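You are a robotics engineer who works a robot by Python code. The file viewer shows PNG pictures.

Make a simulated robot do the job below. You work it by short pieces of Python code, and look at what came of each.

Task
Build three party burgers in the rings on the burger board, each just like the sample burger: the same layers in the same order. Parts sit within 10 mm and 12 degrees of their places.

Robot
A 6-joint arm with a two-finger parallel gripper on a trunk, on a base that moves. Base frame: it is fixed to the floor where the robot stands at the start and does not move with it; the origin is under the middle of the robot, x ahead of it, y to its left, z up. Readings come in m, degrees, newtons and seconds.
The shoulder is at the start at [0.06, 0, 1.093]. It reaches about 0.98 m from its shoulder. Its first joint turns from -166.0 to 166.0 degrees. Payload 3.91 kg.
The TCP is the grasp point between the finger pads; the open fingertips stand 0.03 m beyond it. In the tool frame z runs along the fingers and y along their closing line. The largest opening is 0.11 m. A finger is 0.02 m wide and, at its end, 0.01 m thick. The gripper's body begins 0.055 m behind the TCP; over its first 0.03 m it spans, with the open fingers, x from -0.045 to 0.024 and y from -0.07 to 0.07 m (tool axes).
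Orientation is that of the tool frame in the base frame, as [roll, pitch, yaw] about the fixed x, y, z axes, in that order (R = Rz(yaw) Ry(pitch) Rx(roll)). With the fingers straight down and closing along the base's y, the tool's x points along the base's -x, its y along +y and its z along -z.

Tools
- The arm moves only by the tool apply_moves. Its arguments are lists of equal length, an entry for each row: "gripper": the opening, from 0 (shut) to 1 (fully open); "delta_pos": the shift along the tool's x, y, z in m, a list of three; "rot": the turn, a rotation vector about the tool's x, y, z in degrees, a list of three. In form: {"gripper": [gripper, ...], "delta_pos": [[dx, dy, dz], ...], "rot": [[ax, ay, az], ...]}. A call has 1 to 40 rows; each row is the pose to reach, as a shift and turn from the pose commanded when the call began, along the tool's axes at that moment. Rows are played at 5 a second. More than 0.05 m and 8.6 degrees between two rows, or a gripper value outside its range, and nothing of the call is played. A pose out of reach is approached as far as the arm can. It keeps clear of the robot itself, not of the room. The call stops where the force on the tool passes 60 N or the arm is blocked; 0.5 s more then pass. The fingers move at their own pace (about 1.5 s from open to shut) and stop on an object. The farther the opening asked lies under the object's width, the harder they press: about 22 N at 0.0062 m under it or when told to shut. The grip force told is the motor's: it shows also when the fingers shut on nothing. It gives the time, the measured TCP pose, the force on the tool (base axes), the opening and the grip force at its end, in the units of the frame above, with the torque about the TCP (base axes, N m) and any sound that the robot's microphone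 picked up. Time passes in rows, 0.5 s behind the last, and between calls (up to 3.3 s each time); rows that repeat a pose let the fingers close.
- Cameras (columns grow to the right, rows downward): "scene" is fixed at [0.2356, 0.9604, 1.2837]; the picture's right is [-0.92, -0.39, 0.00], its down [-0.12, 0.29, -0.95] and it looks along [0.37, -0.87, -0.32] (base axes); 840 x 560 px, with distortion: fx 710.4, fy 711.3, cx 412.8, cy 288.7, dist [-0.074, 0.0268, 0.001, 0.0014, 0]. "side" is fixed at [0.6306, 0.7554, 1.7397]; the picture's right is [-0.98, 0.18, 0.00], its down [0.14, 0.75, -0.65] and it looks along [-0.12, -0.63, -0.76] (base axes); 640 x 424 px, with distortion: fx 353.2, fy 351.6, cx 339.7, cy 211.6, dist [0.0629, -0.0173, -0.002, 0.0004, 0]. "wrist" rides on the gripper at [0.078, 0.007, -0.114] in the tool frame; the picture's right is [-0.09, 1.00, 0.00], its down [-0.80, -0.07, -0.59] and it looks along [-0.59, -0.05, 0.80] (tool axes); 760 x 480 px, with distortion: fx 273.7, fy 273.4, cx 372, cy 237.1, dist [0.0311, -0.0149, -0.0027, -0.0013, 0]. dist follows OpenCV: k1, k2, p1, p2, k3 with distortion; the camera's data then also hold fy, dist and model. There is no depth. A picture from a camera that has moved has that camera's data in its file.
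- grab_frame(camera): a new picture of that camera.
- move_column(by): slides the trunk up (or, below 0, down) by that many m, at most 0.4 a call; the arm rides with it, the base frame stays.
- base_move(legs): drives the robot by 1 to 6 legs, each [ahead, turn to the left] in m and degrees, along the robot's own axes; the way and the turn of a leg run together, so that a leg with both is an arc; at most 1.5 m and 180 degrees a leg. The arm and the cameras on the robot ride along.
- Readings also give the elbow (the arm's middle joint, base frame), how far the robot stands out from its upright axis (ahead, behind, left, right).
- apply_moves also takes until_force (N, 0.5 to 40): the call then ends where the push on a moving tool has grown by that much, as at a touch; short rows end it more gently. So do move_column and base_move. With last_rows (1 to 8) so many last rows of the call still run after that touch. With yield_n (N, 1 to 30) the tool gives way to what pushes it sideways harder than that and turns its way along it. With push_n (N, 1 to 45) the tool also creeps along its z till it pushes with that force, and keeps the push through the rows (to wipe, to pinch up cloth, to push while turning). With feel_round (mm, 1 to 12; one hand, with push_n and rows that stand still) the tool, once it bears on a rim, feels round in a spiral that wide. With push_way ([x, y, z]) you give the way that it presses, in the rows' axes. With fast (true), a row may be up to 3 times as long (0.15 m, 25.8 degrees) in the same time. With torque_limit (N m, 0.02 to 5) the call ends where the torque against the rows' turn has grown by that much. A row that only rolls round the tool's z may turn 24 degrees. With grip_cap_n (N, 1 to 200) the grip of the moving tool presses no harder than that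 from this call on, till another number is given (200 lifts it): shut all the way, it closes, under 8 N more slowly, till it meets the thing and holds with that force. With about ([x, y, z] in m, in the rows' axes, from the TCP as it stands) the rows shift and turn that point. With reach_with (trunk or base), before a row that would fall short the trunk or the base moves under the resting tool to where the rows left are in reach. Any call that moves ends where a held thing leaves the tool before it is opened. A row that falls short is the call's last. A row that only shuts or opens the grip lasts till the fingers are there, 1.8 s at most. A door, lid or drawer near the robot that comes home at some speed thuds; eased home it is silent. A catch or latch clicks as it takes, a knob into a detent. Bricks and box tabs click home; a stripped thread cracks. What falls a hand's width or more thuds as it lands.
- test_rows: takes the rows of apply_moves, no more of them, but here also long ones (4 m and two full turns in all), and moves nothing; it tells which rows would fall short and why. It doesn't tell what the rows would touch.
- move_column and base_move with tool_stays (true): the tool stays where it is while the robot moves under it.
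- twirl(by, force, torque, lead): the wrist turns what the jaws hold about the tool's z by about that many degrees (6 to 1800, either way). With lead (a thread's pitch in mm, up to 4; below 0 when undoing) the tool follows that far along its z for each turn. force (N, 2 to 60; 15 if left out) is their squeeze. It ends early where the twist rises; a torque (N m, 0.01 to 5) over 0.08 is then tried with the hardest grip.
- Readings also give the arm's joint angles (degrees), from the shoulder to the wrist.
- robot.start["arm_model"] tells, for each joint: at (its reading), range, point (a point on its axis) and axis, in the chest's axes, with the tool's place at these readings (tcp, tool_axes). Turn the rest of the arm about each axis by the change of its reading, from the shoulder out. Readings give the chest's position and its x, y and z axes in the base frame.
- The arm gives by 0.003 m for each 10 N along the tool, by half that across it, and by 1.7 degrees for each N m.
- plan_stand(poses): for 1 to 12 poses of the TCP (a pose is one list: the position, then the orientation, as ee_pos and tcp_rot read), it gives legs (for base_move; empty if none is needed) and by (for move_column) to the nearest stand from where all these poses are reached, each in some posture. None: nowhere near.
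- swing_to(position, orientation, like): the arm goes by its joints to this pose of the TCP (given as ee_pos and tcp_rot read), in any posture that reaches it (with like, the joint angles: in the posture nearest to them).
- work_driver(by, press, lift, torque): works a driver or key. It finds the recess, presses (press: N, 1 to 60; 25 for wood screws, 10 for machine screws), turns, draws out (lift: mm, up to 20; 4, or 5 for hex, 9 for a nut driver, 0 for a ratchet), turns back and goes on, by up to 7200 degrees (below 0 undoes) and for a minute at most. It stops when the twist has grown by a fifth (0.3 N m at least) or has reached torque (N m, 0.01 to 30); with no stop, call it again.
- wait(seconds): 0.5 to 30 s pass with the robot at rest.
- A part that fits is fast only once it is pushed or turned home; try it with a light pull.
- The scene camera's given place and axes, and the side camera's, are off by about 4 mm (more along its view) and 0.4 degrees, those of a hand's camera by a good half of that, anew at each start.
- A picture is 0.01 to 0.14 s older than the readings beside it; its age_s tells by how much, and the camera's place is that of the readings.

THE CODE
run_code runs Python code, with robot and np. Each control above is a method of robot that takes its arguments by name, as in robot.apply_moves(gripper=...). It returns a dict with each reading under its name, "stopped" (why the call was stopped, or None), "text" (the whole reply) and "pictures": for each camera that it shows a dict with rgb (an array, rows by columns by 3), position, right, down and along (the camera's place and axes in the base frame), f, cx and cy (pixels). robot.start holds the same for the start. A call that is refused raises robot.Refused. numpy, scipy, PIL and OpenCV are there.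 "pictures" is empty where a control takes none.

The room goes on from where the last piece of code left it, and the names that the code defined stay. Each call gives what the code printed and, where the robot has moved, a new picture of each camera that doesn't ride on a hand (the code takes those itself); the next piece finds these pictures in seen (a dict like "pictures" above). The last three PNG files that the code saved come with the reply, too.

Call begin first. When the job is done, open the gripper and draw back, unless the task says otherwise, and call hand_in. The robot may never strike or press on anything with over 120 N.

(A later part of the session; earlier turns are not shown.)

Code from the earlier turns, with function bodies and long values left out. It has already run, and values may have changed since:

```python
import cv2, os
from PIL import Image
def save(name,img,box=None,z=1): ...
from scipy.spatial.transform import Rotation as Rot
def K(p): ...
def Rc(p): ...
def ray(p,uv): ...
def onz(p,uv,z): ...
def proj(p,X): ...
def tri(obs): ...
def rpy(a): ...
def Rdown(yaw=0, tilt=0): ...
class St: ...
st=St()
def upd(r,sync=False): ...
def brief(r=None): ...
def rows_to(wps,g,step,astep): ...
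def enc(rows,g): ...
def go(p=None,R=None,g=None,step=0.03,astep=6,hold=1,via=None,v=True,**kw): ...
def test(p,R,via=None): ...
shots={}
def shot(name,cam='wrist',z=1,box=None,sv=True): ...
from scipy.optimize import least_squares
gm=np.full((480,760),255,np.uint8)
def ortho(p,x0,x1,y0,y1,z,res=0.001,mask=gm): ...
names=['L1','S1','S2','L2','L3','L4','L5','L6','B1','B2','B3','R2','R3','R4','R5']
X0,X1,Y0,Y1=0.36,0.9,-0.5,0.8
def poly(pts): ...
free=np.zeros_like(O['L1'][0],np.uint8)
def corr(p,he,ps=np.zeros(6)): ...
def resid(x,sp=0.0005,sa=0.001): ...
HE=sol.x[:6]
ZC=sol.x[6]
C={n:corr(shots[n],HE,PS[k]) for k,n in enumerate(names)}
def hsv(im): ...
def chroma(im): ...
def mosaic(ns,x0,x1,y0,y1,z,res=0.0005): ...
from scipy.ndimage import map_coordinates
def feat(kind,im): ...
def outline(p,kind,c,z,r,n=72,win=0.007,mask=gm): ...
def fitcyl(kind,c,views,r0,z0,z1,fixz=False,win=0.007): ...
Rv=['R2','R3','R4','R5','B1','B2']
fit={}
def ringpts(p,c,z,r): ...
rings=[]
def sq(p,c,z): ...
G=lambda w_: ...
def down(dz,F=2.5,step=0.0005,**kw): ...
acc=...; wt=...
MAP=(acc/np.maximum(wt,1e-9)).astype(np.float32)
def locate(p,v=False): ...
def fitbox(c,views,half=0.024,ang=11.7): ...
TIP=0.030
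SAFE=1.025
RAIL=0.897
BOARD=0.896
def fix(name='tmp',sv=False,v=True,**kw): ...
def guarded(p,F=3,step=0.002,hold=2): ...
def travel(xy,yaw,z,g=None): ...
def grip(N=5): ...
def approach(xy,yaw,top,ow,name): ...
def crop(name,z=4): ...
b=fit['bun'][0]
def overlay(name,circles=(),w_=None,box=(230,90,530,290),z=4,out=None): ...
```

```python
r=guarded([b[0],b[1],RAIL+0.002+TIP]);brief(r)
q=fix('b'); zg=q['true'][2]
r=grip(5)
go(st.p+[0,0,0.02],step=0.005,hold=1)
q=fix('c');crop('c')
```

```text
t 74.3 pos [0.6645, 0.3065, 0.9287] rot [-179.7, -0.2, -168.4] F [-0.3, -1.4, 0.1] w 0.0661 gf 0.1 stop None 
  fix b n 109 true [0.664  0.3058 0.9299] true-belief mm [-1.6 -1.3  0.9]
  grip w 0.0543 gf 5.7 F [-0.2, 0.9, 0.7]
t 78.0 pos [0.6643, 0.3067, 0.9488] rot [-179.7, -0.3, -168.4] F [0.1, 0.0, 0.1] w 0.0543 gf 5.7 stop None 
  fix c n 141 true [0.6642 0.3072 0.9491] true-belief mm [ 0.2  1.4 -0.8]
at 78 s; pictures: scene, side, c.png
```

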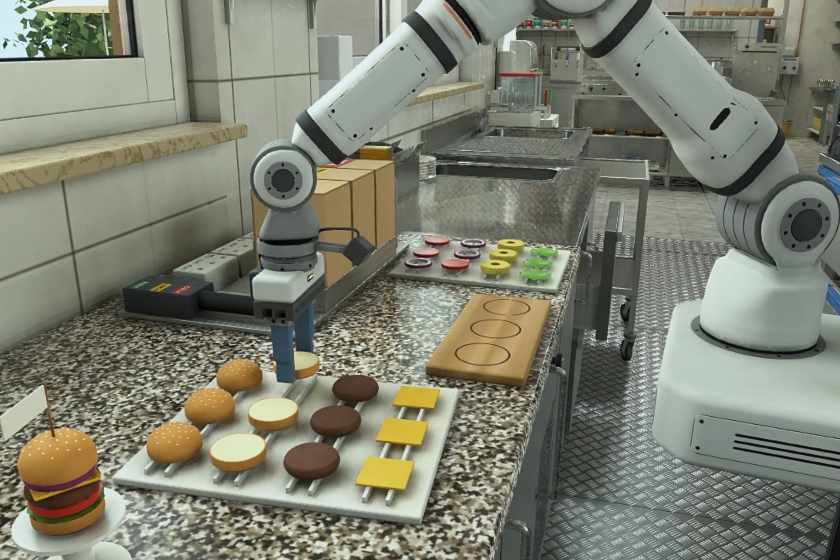

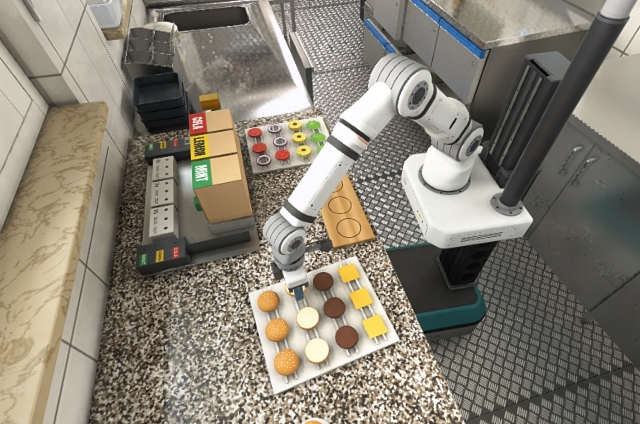

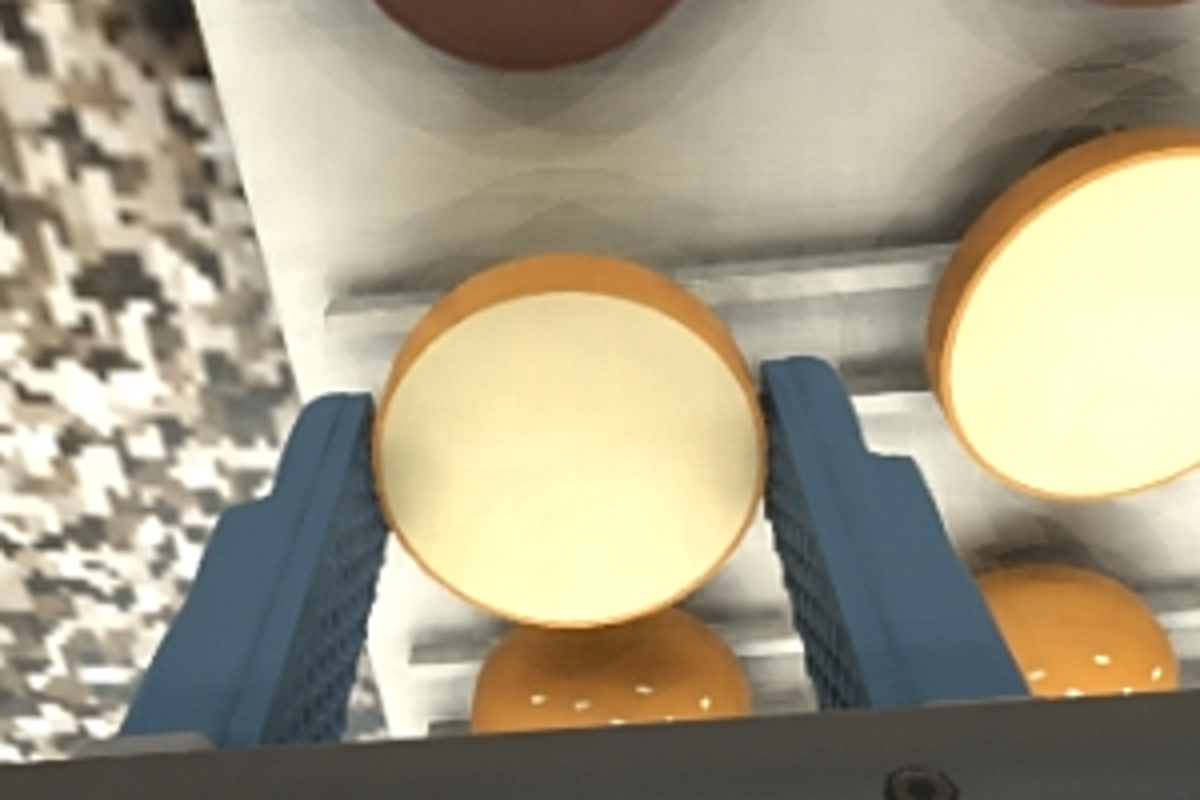

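```python
def inhand(kind,name,r0,h0,h1,dz):
    # centre of held part in tool frame; dz = TCP height above part's bottom
    q=C[name];c=q['true'][:2].copy();zb=q['true'][2]-dz
    for it in range(2):
        uv=outline(q,kind,c,zb+(h0+h1)/2,r0,mask=None,win=0.005);d=ray(q,uv);o=q['position']
        def f(x):
            A=o[:2]+d[:,:2]*((zb+h0-o[2])/d[:,2])[:,None]-x[:2];B=o[:2]+d[:,:2]*((zb+h1-o[2])/d[:,2])[:,None]-x[:2]
            t=np.clip(-(A*(B-A)).sum(1)/(((B-A)**2).sum(1)+1e-12),0,1)
            return (np.linalg.norm(A+(B-A)*t[:,None],axis=1)-x[2])/0.0004
        so=least_squares(f,[*c,r0],loss='cauchy',x_scale=0.001);c=so.x[:2]
    off=q['R'].inv().apply(np.r_[c-q['true'][:2],0])
    print('  inhand mm',np.round(off[:2]*1000,1),'r',round(so.x[2],4),'res',round(np.median(abs(so.fun))*0.4,2),len(uv))
    return np.r_[off[:2],0]
def place(xy,yaw,ztop,dz,off,ow,name='d',F=2.0,extra=0.003):
    t=np.array(xy[:2])-Rdown(yaw).apply(off)[:2]
    travel(t,yaw,ztop+dz+0.014);fix(name,v=False)
    go([*t,ztop+dz+0.005],step=0.003,hold=2,v=False);q=fix(name)
    r=guarded([*t,ztop+dz-extra],F=F,step=0.0007,hold=2)
    q=fix(name);print('  touch' if r['stopped'] else '  NO touch',r['stopped'] and r['stopped'][:40],'bottom z',round(q['true'][2]-dz,4),'expected',ztop,'F',r['force'],'w',r['gripper_width'])
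    return r
def release(ow,name='e',up=0.03):
    go(g=G(ow),hold=3,v=False)
    go(st.p+[0,0,0.012],step=0.004,hold=0,v=False)
    r=go(st.p+[0,0,up-0.012],step=0.01,hold=2,v=False);fix(name,v=False);print('  released w',r['gripper_width'])
dz=zg-RAIL
off=inhand('bun','c',0.0276,0.004,0.014,dz)
r=place(rings[2],8,BOARD,dz,off,0.066);crop('d')
```

```text
inhand mm [-1.2 -1.5] r 0.0278 res 0.08 69
  fix d n 44 true [ 0.5084 -0.0641  0.9348] true-belief mm [0.6 0.3 0.9]
t 88.2 pos [0.5088, -0.0638, 0.927] rot [-179.9, -0.1, -172.0] F [0.8, -0.7, -0.2] w 0.0543 gf 5.8 stop stopped in row 14: the force on the tool changed by as much as was asked; the commanded pose now lies on the row's line, as far along as the tool got 
  fix d n 47 true [ 0.51   -0.0636  0.9265] true-belief mm [ 2.2  0.9 -0.5]
  touch stopped in row 14: the force on the tool bottom z 0.8936 expected 0.896 F [0.8, -0.7, -0.2] w 0.0543
at 88 s; pictures: scene, side, d.png
```

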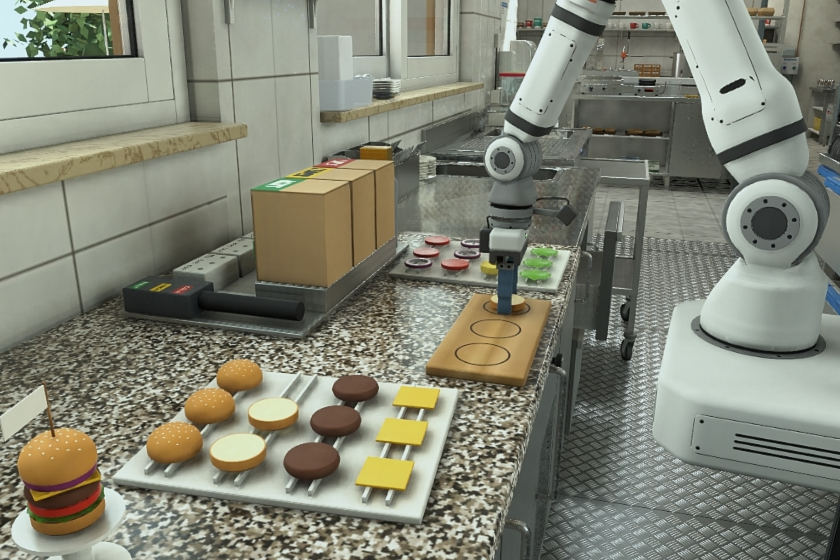

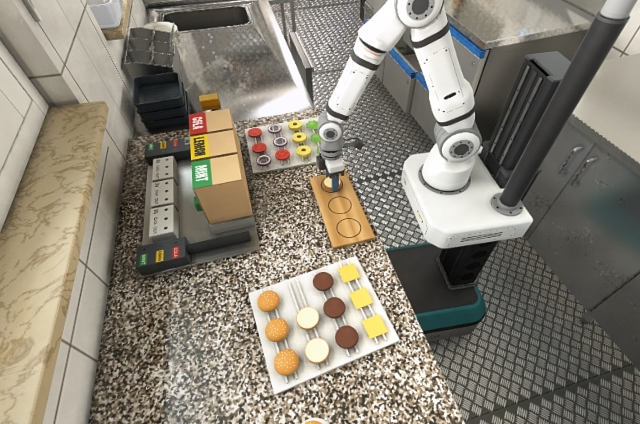

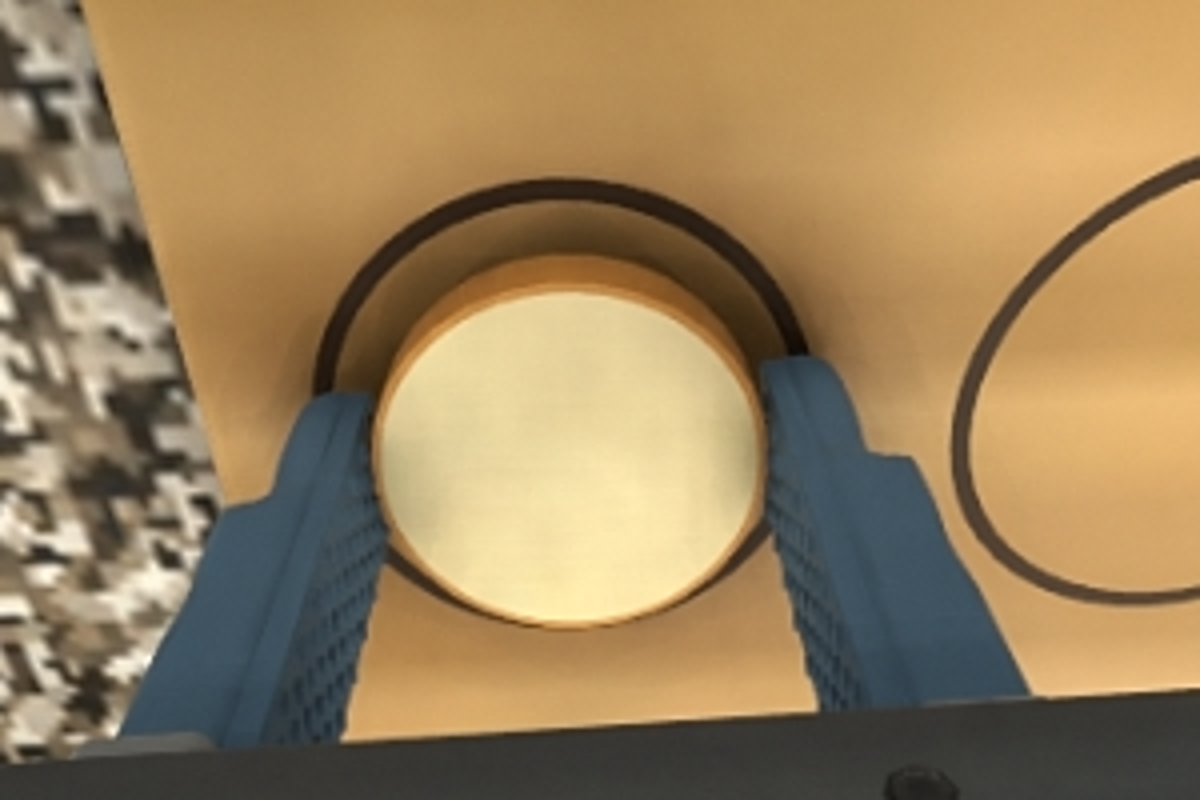

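```python
release(0.066,'e',up=0.06)
def fitflat(kind,c,views,r0,z0,fixr=False,win=0.004):
    x=np.array([c[0],c[1],r0,z0])
    for it in range(2):
        o=[];d=[]
        for n in views:
            uv=outline(C[n],kind,x[:2],x[3],x[2],win=win,mask=None if n in 'abcde' else gm)
            if len(uv)>10: d.append(ray(C[n],uv));o.append(np.tile(C[n]['position'],(len(uv),1)))
        o=np.vstack(o);d=np.vstack(d)
        so=least_squares(lambda x:np.r_[(np.linalg.norm(o[:,:2]+d[:,:2]*((x[3]-o[:,2])/d[:,2])[:,None]-x[:2],axis=1)-x[2])/0.0003,(x[2]-r0)/(1e-6 if fixr else 0.01)],x,loss='cauchy',x_scale=0.001);x=so.x
    return x
print('on rails',fitflat('buntop',fit['bun'][0],['L1','L3','L5','L6','a','b'],0.0262,0.911))
print('on rails',fitflat('buntop',fit['bun'][1],['L1','L3','L5','L6','a','b'],0.0262,0.911))
print('on board',fitflat('buntop',rings[2],['d','e'],0.0262,0.910),rings[2])
overlay('e',[(*rings[2][:2],0.0276,0.91)])
```

```text
released w 0.0663
on rails [0.6653 0.3073 0.0263 0.9102]
on rails [0.6451 0.3875 0.0262 0.9106]
on board [ 0.5072 -0.065   0.0261  0.9112] [ 0.5091 -0.0657  0.0359  0.896 ]
at 92 s; pictures: scene, side, e.png
```

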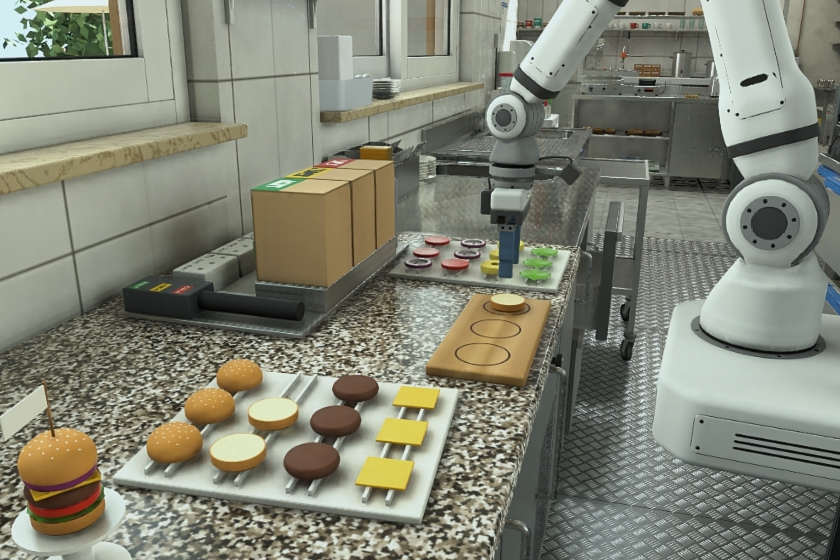

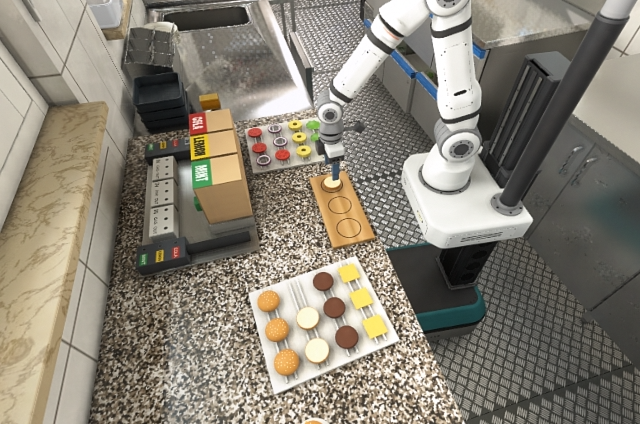

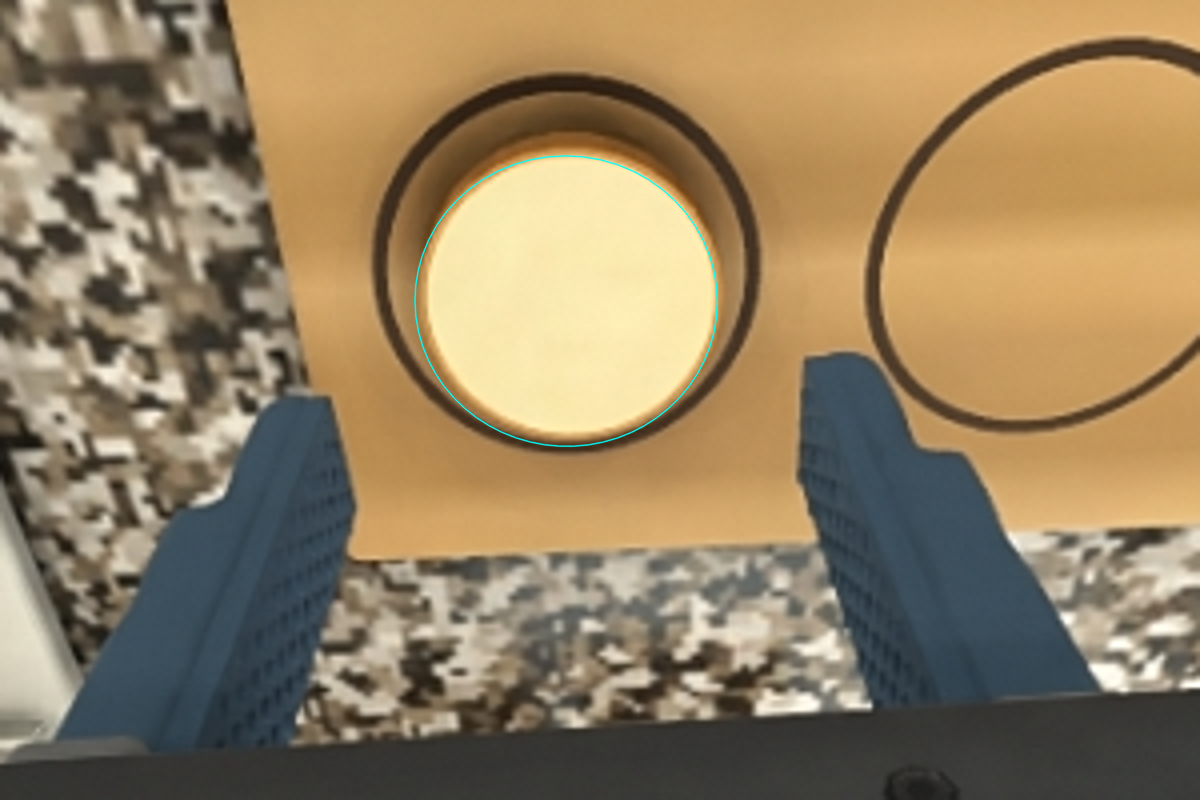

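```python
for n,c,z in [('a',fit['bun'][0],0.911),('b',fit['bun'][0],0.911),('c',fit['bun'][0],0.930),('d',rings[2],0.909),('e',rings[2],0.909)]:
    x=fitflat('buntop',c,[n],0.0262,z,True);print(n,x,'tcp-top',round(C[n]['true'][2]-x[3],4))
def pick(xy,yaw,top,ow,tipz,N=5,lift=0.02):
    approach(xy[:2],yaw,top,ow,'a')
    r=guarded([xy[0],xy[1],tipz+TIP])
    if r['stopped']: raise RuntimeError('touched on the way down')
    q=fix('b');zg=q['true'][2]
    r=grip(N)
    r=go(st.p+[0,0,lift],step=0.005,hold=2,v=False);print('  lifted w',r['gripper_width'],r['stopped'])
    fix('c',v=False)
    return zg-RAIL
dz=pick(fit['bun'][1],11.7,0.912,0.066,RAIL+0.003)
off=inhand('bun','c',0.0276,0.004,0.014,dz)
r=place(rings[1],8,BOARD,dz,off,0.066,extra=0.004)
for n,c,z in [('b',fit['bun'][1],0.911),('c',fit['bun'][1],0.930),('d',rings[1],0.909)]:
    x=fitflat('buntop',c,[n],0.0262,z,True);print(n,x,'tcp-top',round(C[n]['true'][2]-x[3],4))
crop('d')
```

```text
a [0.6653 0.3073 0.0262 0.9105] tcp-top 0.0349
b [0.6654 0.3073 0.0262 0.9105] tcp-top 0.0194
c [0.6646 0.3059 0.0262 0.9318] tcp-top 0.0173
d [ 0.5077 -0.0649  0.0262  0.9104] tcp-top 0.0161
e [ 0.5073 -0.065   0.0262  0.9108] tcp-top 0.077
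  fix a n 131 true [0.6443 0.3852 0.9505] true-belief mm [-1.  -2.3 -1.5]
  fix a n 125 true [0.6466 0.3913 0.9472] true-belief mm [1.3 3.8 1.2]
  fix b n 97 true [0.6442 0.3841 0.9288] true-belief mm [-1.1 -3.4 -1.2]
  grip w 0.0543 gf 5.4 F [-0.9, 0.3, 0.2]
  lifted w 0.0543 None
  inhand mm [-1.4  0.2] r 0.0278 res 0.09 68
  fix d n 37 true [0.4979 0.0269 0.9352] true-belief mm [ 0.1 -1.3  2.4]
t 114.4 pos [0.499, 0.0263, 0.9287] rot [-179.8, -0.3, -171.8] F [-1.5, -0.3, 1.4] w 0.0543 gf 4.9 stop stopped in row 13: the force on the tool changed by as much as was asked; the commanded pose now lies on the row's line, as far along as the tool got 
  fix d n 34 true [0.4989 0.0255 0.9287] true-belief mm [ 1.  -2.1  0. ]
  touch stopped in row 13: the force on the tool bottom z 0.8969 expected 0.896 F [-1.5, -0.3, 1.4] w 0.0543
b [0.6453 0.3875 0.0262 0.9106] tcp-top 0.0182
c [0.6455 0.3859 0.0262 0.9317] tcp-top 0.0165
d [0.4985 0.0269 0.0262 0.9101] tcp-top 0.0187
at 114 s; pictures: scene, side, d.png
```

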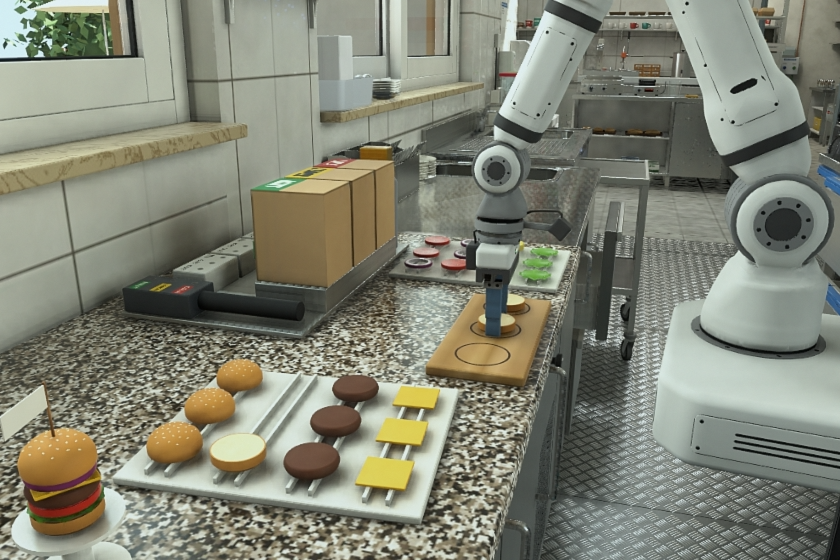

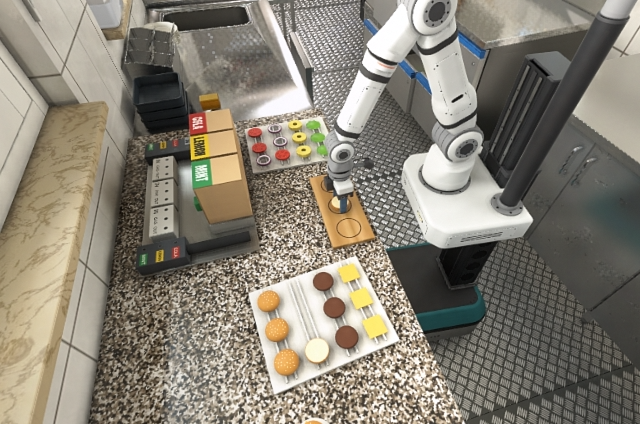

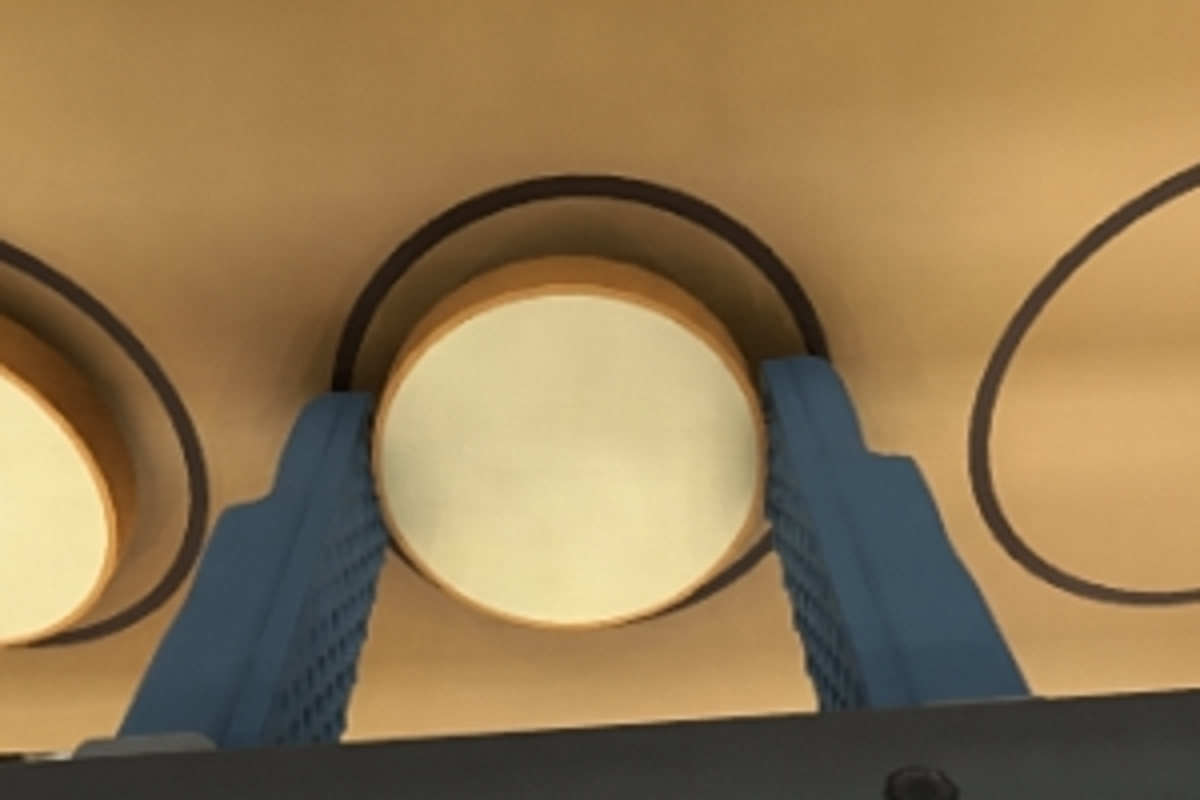

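```python
release(0.066,'e',up=0.06)
T=[];RR=[]
for n,p in shots.items():
    t=p['R'].inv().apply(p['position']-p['ee']);rr=Rc(p)@p['R'].as_matrix();T.append(t);RR.append(rr);print(n,np.round(t*1000,1),rr[2])
T=np.array(T);print(T.mean(0),T.std(0))
```

```text
released w 0.0665
R1 [  77.4    4.9 -113.6] [-0.5919 -0.0521  0.8043]
M1 [  78.3    7.5 -113. ] [-0.5921 -0.0492  0.8044]
L1 [  77.1    6.2 -115.6] [-0.5915 -0.0528  0.8046]
S1 [  77.4    6.2 -115.2] [-0.5928 -0.0544  0.8034]
S2 [  77.2    7.3 -112.3] [-0.5932 -0.0546  0.8032]
L2 [  77.     6.3 -113.4] [-0.5905 -0.0519  0.8054]
L3 [  76.5    7.7 -114. ] [-0.5911 -0.0523  0.8049]
L4 [  78.1    6.4 -114. ] [-0.5913 -0.0525  0.8048]
L5 [  79.     5.3 -113.9] [-0.5924 -0.0531  0.8039]
L6 [  78.2    8.1 -114. ] [-0.5942 -0.0529  0.8026]
B1 [  76.7    7.5 -113.7] [-0.5926 -0.0516  0.8038]
B2 [  77.5    6.9 -113.8] [-0.5946 -0.0516  0.8024]
B3 [  78.9    7.2 -112.4] [-0.592  -0.0515  0.8043]
R2 [  77.6    6.8 -114. ] [-0.5929 -0.0511  0.8037]
R3 [  76.7    8.1 -114.3] [-0.5923 -0.0541  0.8039]
R4 [  77.1    5.1 -113.8] [-0.5933 -0.0527  0.8033]
R5 [  76.6    7.8 -113.4] [-0.591  -0.0524  0.805 ]
T0 [  77.5    8.6 -113.5] [-0.5923 -0.054   0.8038]
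a [  78.     5.6 -113.1] [-0.5934 -0.0553  0.803 ]
b [  76.2    8.4 -113.6] [-0.5938 -0.0552  0.8028]
c [  77.1    7.5 -114.8] [-0.5941 -0.0543  0.8025]
d [  77.1    8.3 -112.5] [-0.5913 -0.0509  0.8049]
e [  77.6    6.6 -114.2] [-0.5932 -0.0528  0.8033]
[ 0.0774  0.007  -0.1137] [0.0007 0.0011 0.0008]
at 118 s; pictures: scene, side
```

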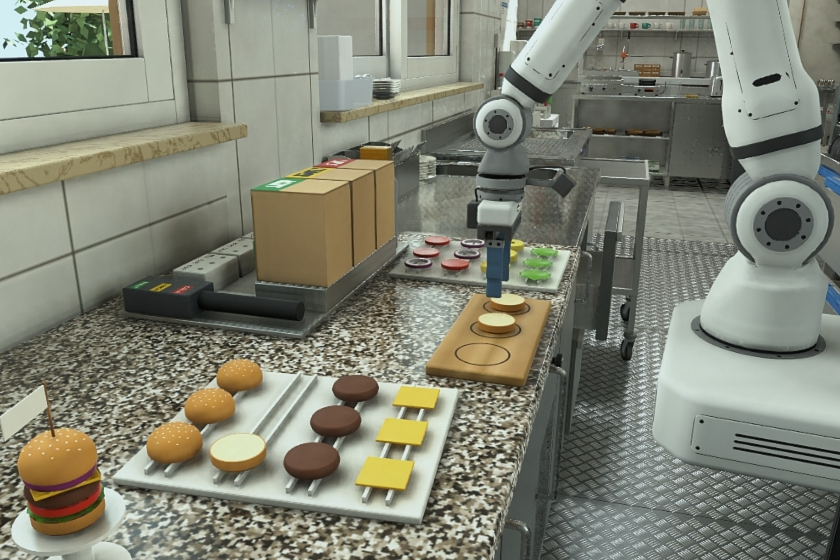

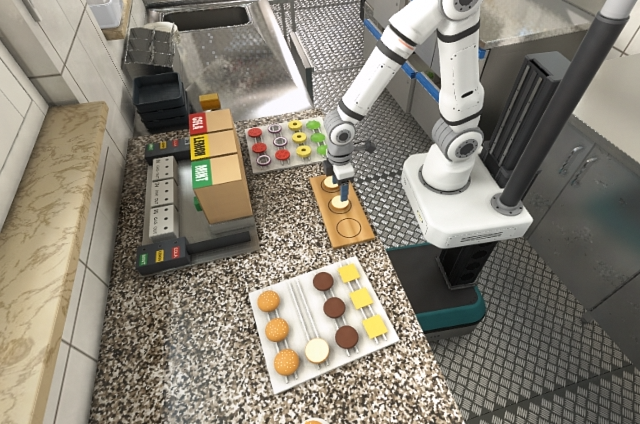

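```python
ns=[n for n in C if n!='R5']
TC=np.mean([shots[n]['R'].inv().apply(C[n]['position']-shots[n]['ee']) for n in ns],0)
RCT=Rot.from_matrix([Rc(C[n])@shots[n]['R'].as_matrix() for n in ns]).mean().as_matrix()
print(TC,RCT)
def settrue(q):
    q['R']=Rot.from_matrix(Rc(q).T@RCT);q['true']=q['position']-q['R'].apply(TC);return q
for n in C:
    settrue(C[n]);print(n,C[n]['true'],np.round((C[n]['true']-shots[n]['ee'])*1000,1),np.round(C[n]['R'].as_euler('xyz',degrees=True),2))
_loc=locate
def locate(p,v=False):
    q=settrue(_loc(p,v))
    if q['n']<8: q['true']=(q['true']+p['ee'])/2
    return q
st.p=C['e']['true'].copy()
for n,c,z in [('b',fit['bun'][1],0.911),('c',fit['bun'][1],0.930),('d',rings[1],0.909),('e',rings[1],0.909)]:
    x=fitflat('buntop',c,[n],0.0262,z,True);print(n,x,'in tool',C[n]['R'].inv().apply(x[[0,1,3]]-C[n]['true']))
```

```text
[ 0.0786  0.0071 -0.1141] [[-0.0888  0.996   0.002 ]
 [-0.7969 -0.0698 -0.6001]
 [-0.5976 -0.0549  0.7999]]
L1 [0.5676 0.3697 1.0997] [-0.4  0.1  0.4] [ 179.96    0.1  -169.91]
S1 [0.5781 0.4598 1.1196] [ 0.3 -0.9  0.4] [ 179.96   24.83 -129.71]
S2 [0.6002 0.5748 1.0049] [ 0.6  0.2 -0.8] [-179.93   37.72 -129.92]
L2 [0.5784 0.4994 1.07  ] [0.9 0.1 0.1] [ 179.98   19.85 -139.96]
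L3 [0.6782 0.401  1.0196] [ 1.   0.1 -0.1] [-180.      0.08 -168.09]
L4 [0.527  0.3605 1.02  ] [-0.7 -0.4  0.1] [ 179.95    0.13 -168.01]
L5 [0.5684 0.3988 1.0497] [ 1.2 -1.3  0.7] [179.94  -0.01 -79.92]
L6 [0.569  0.3307 1.0501] [1.3 0.7 1.2] [-179.87    0.01  101.99]
B1 [0.541  0.0795 1.0509] [0.5 0.  0.1] [179.83   0.01  96.01]
B2 [0.5304 0.0295 1.0495] [ 0.  -0.3 -0.3] [ 179.89   -0.07 -173.91]
B3 [ 0.5612 -0.0015  1.0504] [-0.4 -1.7 -1.4] [179.84  -0.15 -83.83]
R2 [ 0.5813 -0.3008  1.0497] [-0.1 -0.3  0.1] [179.71  -0.08 -83.99]
R3 [ 0.5411 -0.3103  1.0203] [0.7 0.8 0.6] [-179.88   -0.02 -171.98]
R4 [ 0.6813 -0.3001  1.0197] [ 0.4 -1.4 -0.3] [-179.98   -0.09 -171.9 ]
R5 [ 0.6028 -0.3004  1.0505] [ 1.  -0.4 -0.5] [179.74  -0.01  98.08]
T0 [0.5011 0.0285 0.9318] [-0.7  1.   0.8] [ 179.92   -0.02 -173.79]
a [0.6464 0.3896 0.9466] [ 0.9 -0.7 -0.1] [ 179.93   -0.09 -168.02]
b [0.6452 0.3855 0.9288] [0.4 0.5 0.1] [ 179.92   -0.07 -168.03]
c [0.6454 0.386  0.9493] [1.3 0.7 0. ] [ 179.94   -0.16 -168.04]
d [0.4987 0.0272 0.9273] [-0.3  0.9 -1.4] [-179.85   -0.34 -171.76]
e [0.4985 0.0269 0.9873] [ 0.9 -0.7  0.1] [-179.9    -0.23 -171.74]
b [0.6453 0.3875 0.0262 0.9106] in tool [-0.0005  0.002   0.0182]
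c [0.6455 0.3859 0.0262 0.9317] in tool [-0.0001 -0.0002  0.0177]
d [0.4985 0.0269 0.0262 0.9101] in tool [ 0.0001 -0.0002  0.0173]
e [0.4979 0.0267 0.0262 0.9115] in tool [0.0003 0.     0.0758]
at 118 s; pictures: none, as the robot has not moved
```

```python
RAIL=0.8965
dz=pick(fit['bun'][2],11.7,0.912,0.066,RAIL+0.003)
off=inhand('bun','c',0.0276,0.004,0.014,dz)
assert 0.05<st.r['gripper_width']<0.058
r=place(rings[0],8,BOARD,dz,off,0.066,extra=0.004)
assert r['stopped']
release(0.066,'e',up=0.06)
go([0.53,0.03,1.04],Rdown(6),hold=2);fix('f',sv=True,z=2)
cen=[]
for k in range(3):
    x=fitflat('buntop',rings[k],['f'],0.0262,0.9105,True);print(k,x,np.round((x[:2]-rings[k][:2])*1000,1));cen.append(x[:2])
```

```text
fix a n 105 true [0.6323 0.4692 0.9512] true-belief mm [-1.2  1.1 -0.8]
  fix a n 97 true [0.6344 0.4679 0.9459] true-belief mm [ 0.8 -0.2 -0.1]
  fix b n 81 true [0.6333 0.4675 0.93  ] true-belief mm [-0.2 -0.6  0.5]
  grip w 0.0544 gf 5.3 F [-0.6, 0.1, -0.3]
  lifted w 0.0544 None
  inhand mm [-1.6 -0.4] r 0.0278 res 0.08 72
  fix d n 55 true [0.4882 0.1239 0.9345] true-belief mm [0.7 0.8 0.1]
t 139.4 pos [0.4893, 0.1219, 0.9284] rot [180.0, -0.2, -171.7] F [0.1, -0.7, 0.7] w 0.0544 gf 5.5 stop stopped in row 12: the force on the tool changed by as much as was asked; the commanded pose now lies on the row's line, as far along as the tool got 
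  fix d n 53 true [0.4883 0.1229 0.9279] true-belief mm [ 0.6 -0.5 -0.5]
  touch stopped in row 12: the force on the tool bottom z 0.8944 expected 0.896 F [0.1, -0.7, 0.7] w 0.0544
  released w 0.0667
t 144.5 pos [0.5292, 0.0301, 1.0393] rot [180.0, 0.0, -173.8] F [1.0, 0.6, -0.3] w 0.0667 gf 0.1 stop None 
  fix f n 170 true [0.5297 0.0302 1.0396] true-belief mm [-0.3  0.2 -0.4]
0 [0.4887 0.1216 0.0262 0.9125] [-0.4 -1.4]
1 [0.4982 0.0268 0.0262 0.9118] [-0.9 -1.8]
2 [ 0.5073 -0.0641  0.0262  0.9118] [-1.8  1.7]
at 144 s; pictures: scene, side, f.png
```

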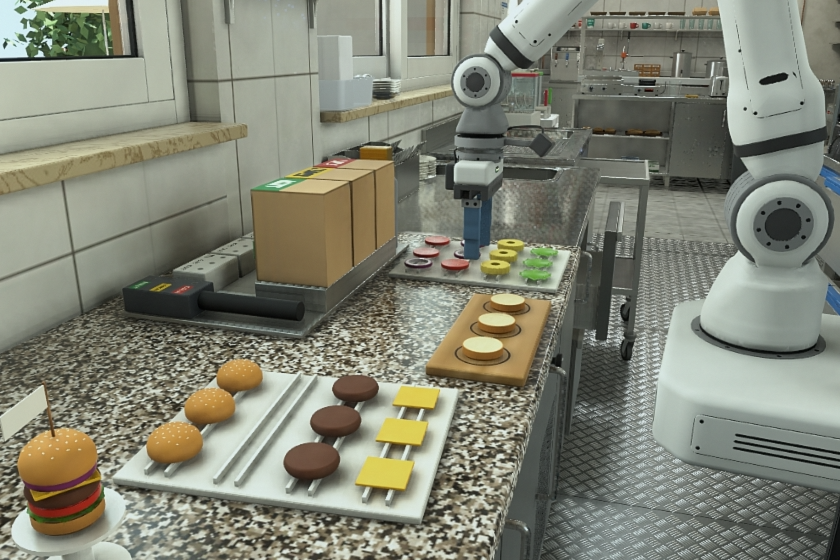

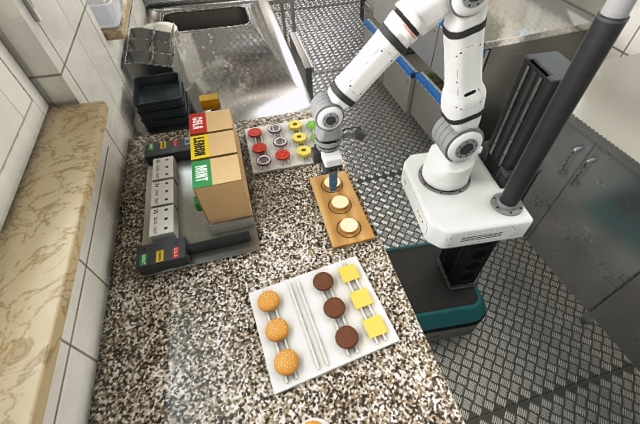

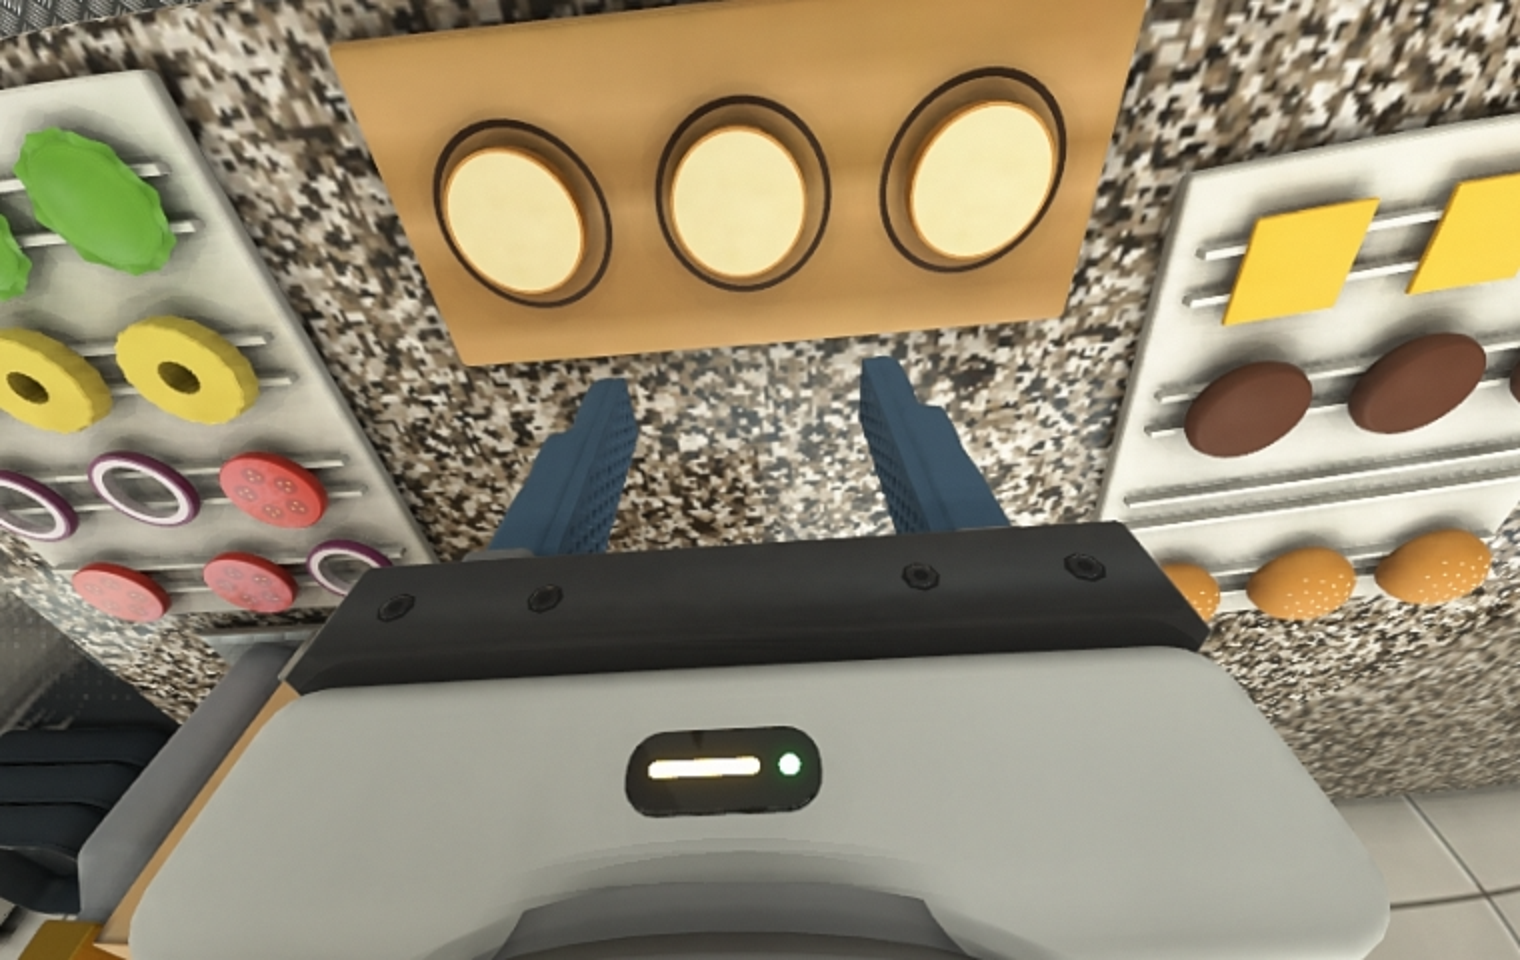

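```python
C['F1']=C['f']
fit['pine']=[fitcyl('pine',c,Rv+['F1'],0.0275,0.897,0.907)[0] for c in [(0.581,-0.241),(0.589,-0.321),(0.597,-0.401)]]
print(fit['pine'])
fit['tomato'][2]=fitcyl('tomato',(0.750,-0.388),Rv+['F1'],0.026,0.899,0.904,fixz=True)[0];print(fit['tomato'][2])
im=ortho(C['R3'],0.47,0.64,-0.46,-0.18,0.897,0.00025)[0].copy()
for k in ('lettuce','pine'):
    for x in fit[k]: cv2.circle(im,(int((x[1]+0.46)*4000),int((x[0]-0.47)*4000)),int(x[2]*4000),(255,0,255),1)
save('a.png',im)
for y in (-0.205,-0.28,-0.358,-0.437):
    col=im[:300,int((y+0.46)*4000)-8:int((y+0.46)*4000)+8].mean((1,2));hp=cv2.GaussianBlur(col.reshape(-1,1),(1,0),sigmaX=.1,sigmaY=3).ravel()-cv2.GaussianBlur(col.reshape(-1,1),(1,0),sigmaX=.1,sigmaY=15).ravel()
    from scipy.signal import find_peaks
    pk,_=find_peaks(hp,height=12);print(y,0.47+pk/4000)
```

```text
[array([ 0.5814, -0.243 ,  0.0265,  0.8979,  0.9084]), array([ 0.5888, -0.3226,  0.0263,  0.8986,  0.9099]), array([ 0.5964, -0.4022,  0.0265,  0.8988,  0.91  ])]
[ 0.7497 -0.3879  0.0264  0.899   0.904 ]
-0.205 [0.4885]
-0.28 [0.4995 0.5212]
-0.358 [0.475  0.507  0.5287]
-0.437 [0.472  0.4827 0.505  0.5142 0.527  0.5363]
at 144 s; pictures: a.png
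```

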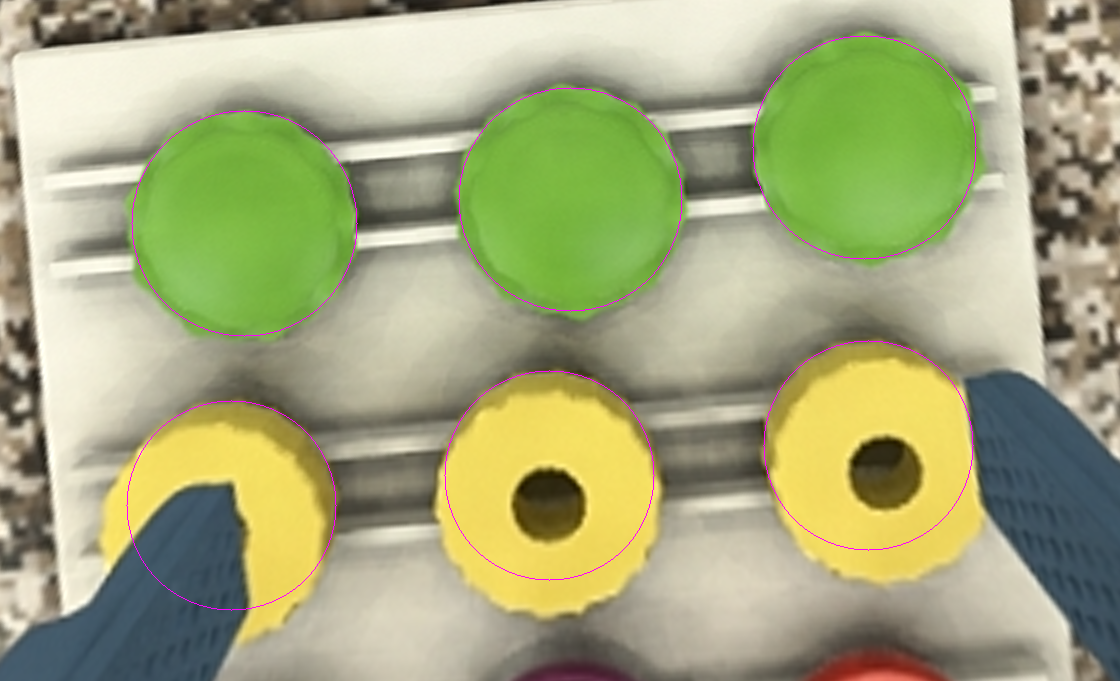

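```python
RAIL=0.8975
def clear(c,yaw,ow,others):
    R=Rdown(yaw);pts=np.array([[a,s_*(ow/2+b_),0] for s_ in(-1,1) for a in np.linspace(-.01,.01,11) for b_ in(0,.01)])
    P=R.apply(pts)[:,:2]+c[:2]
    return round(min(np.linalg.norm(P-o[:2],axis=1).min()-o[2] for o in others if np.linalg.norm(o[:2]-c[:2])>0.01)*1000,1)
for c in fit['lettuce']: print(clear(c,-62,0.065,fit['lettuce']+fit['pine']))
def pick(xy,yaw,top,ow,tipz,N=5,lift=0.02,tol=0.0005):
    approach(xy[:2],yaw,top,ow,'a')
    for it in range(3):
        r=guarded([xy[0],xy[1],tipz+TIP])
        if r['stopped']: raise RuntimeError('touched on the way down')
        q=fix('b');zg=q['true'][2]
        if abs(zg-tipz-TIP)<tol: break
    r=grip(N)
    r=go(st.p+[0,0,lift],step=0.005,hold=2,v=False);print('  lifted w',r['gripper_width'],r['stopped'])
    fix('c',v=False)
    return zg-RAIL
dz=pick(fit['lettuce'][0],-62,0.909,0.065,RAIL-0.001,N=4)
print(dz);crop('b');crop('c')
off=inhand('lettuce','c',0.0282,0.0015,0.002,dz)
```

```text
7.5
5.0
5.4
  fix a n 60 true [ 0.5078 -0.2433  0.9498] true-belief mm [1.  0.5 0.8]
  fix a n 57 true [ 0.5065 -0.2436  0.9433] true-belief mm [-0.3  0.2  0.3]
  fix b n 42 true [ 0.5069 -0.2441  0.9262] true-belief mm [ 0.1 -0.2 -0.3]
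  grip w 0.0531 gf 3.5 F [0.6, 0.5, 0.8]
  lifted w 0.0531 None
0.028734663214364575
  inhand mm [0.4 0. ] r 0.0278 res 0.3 72
at 156 s; pictures: scene, side, b.png, c.png
```

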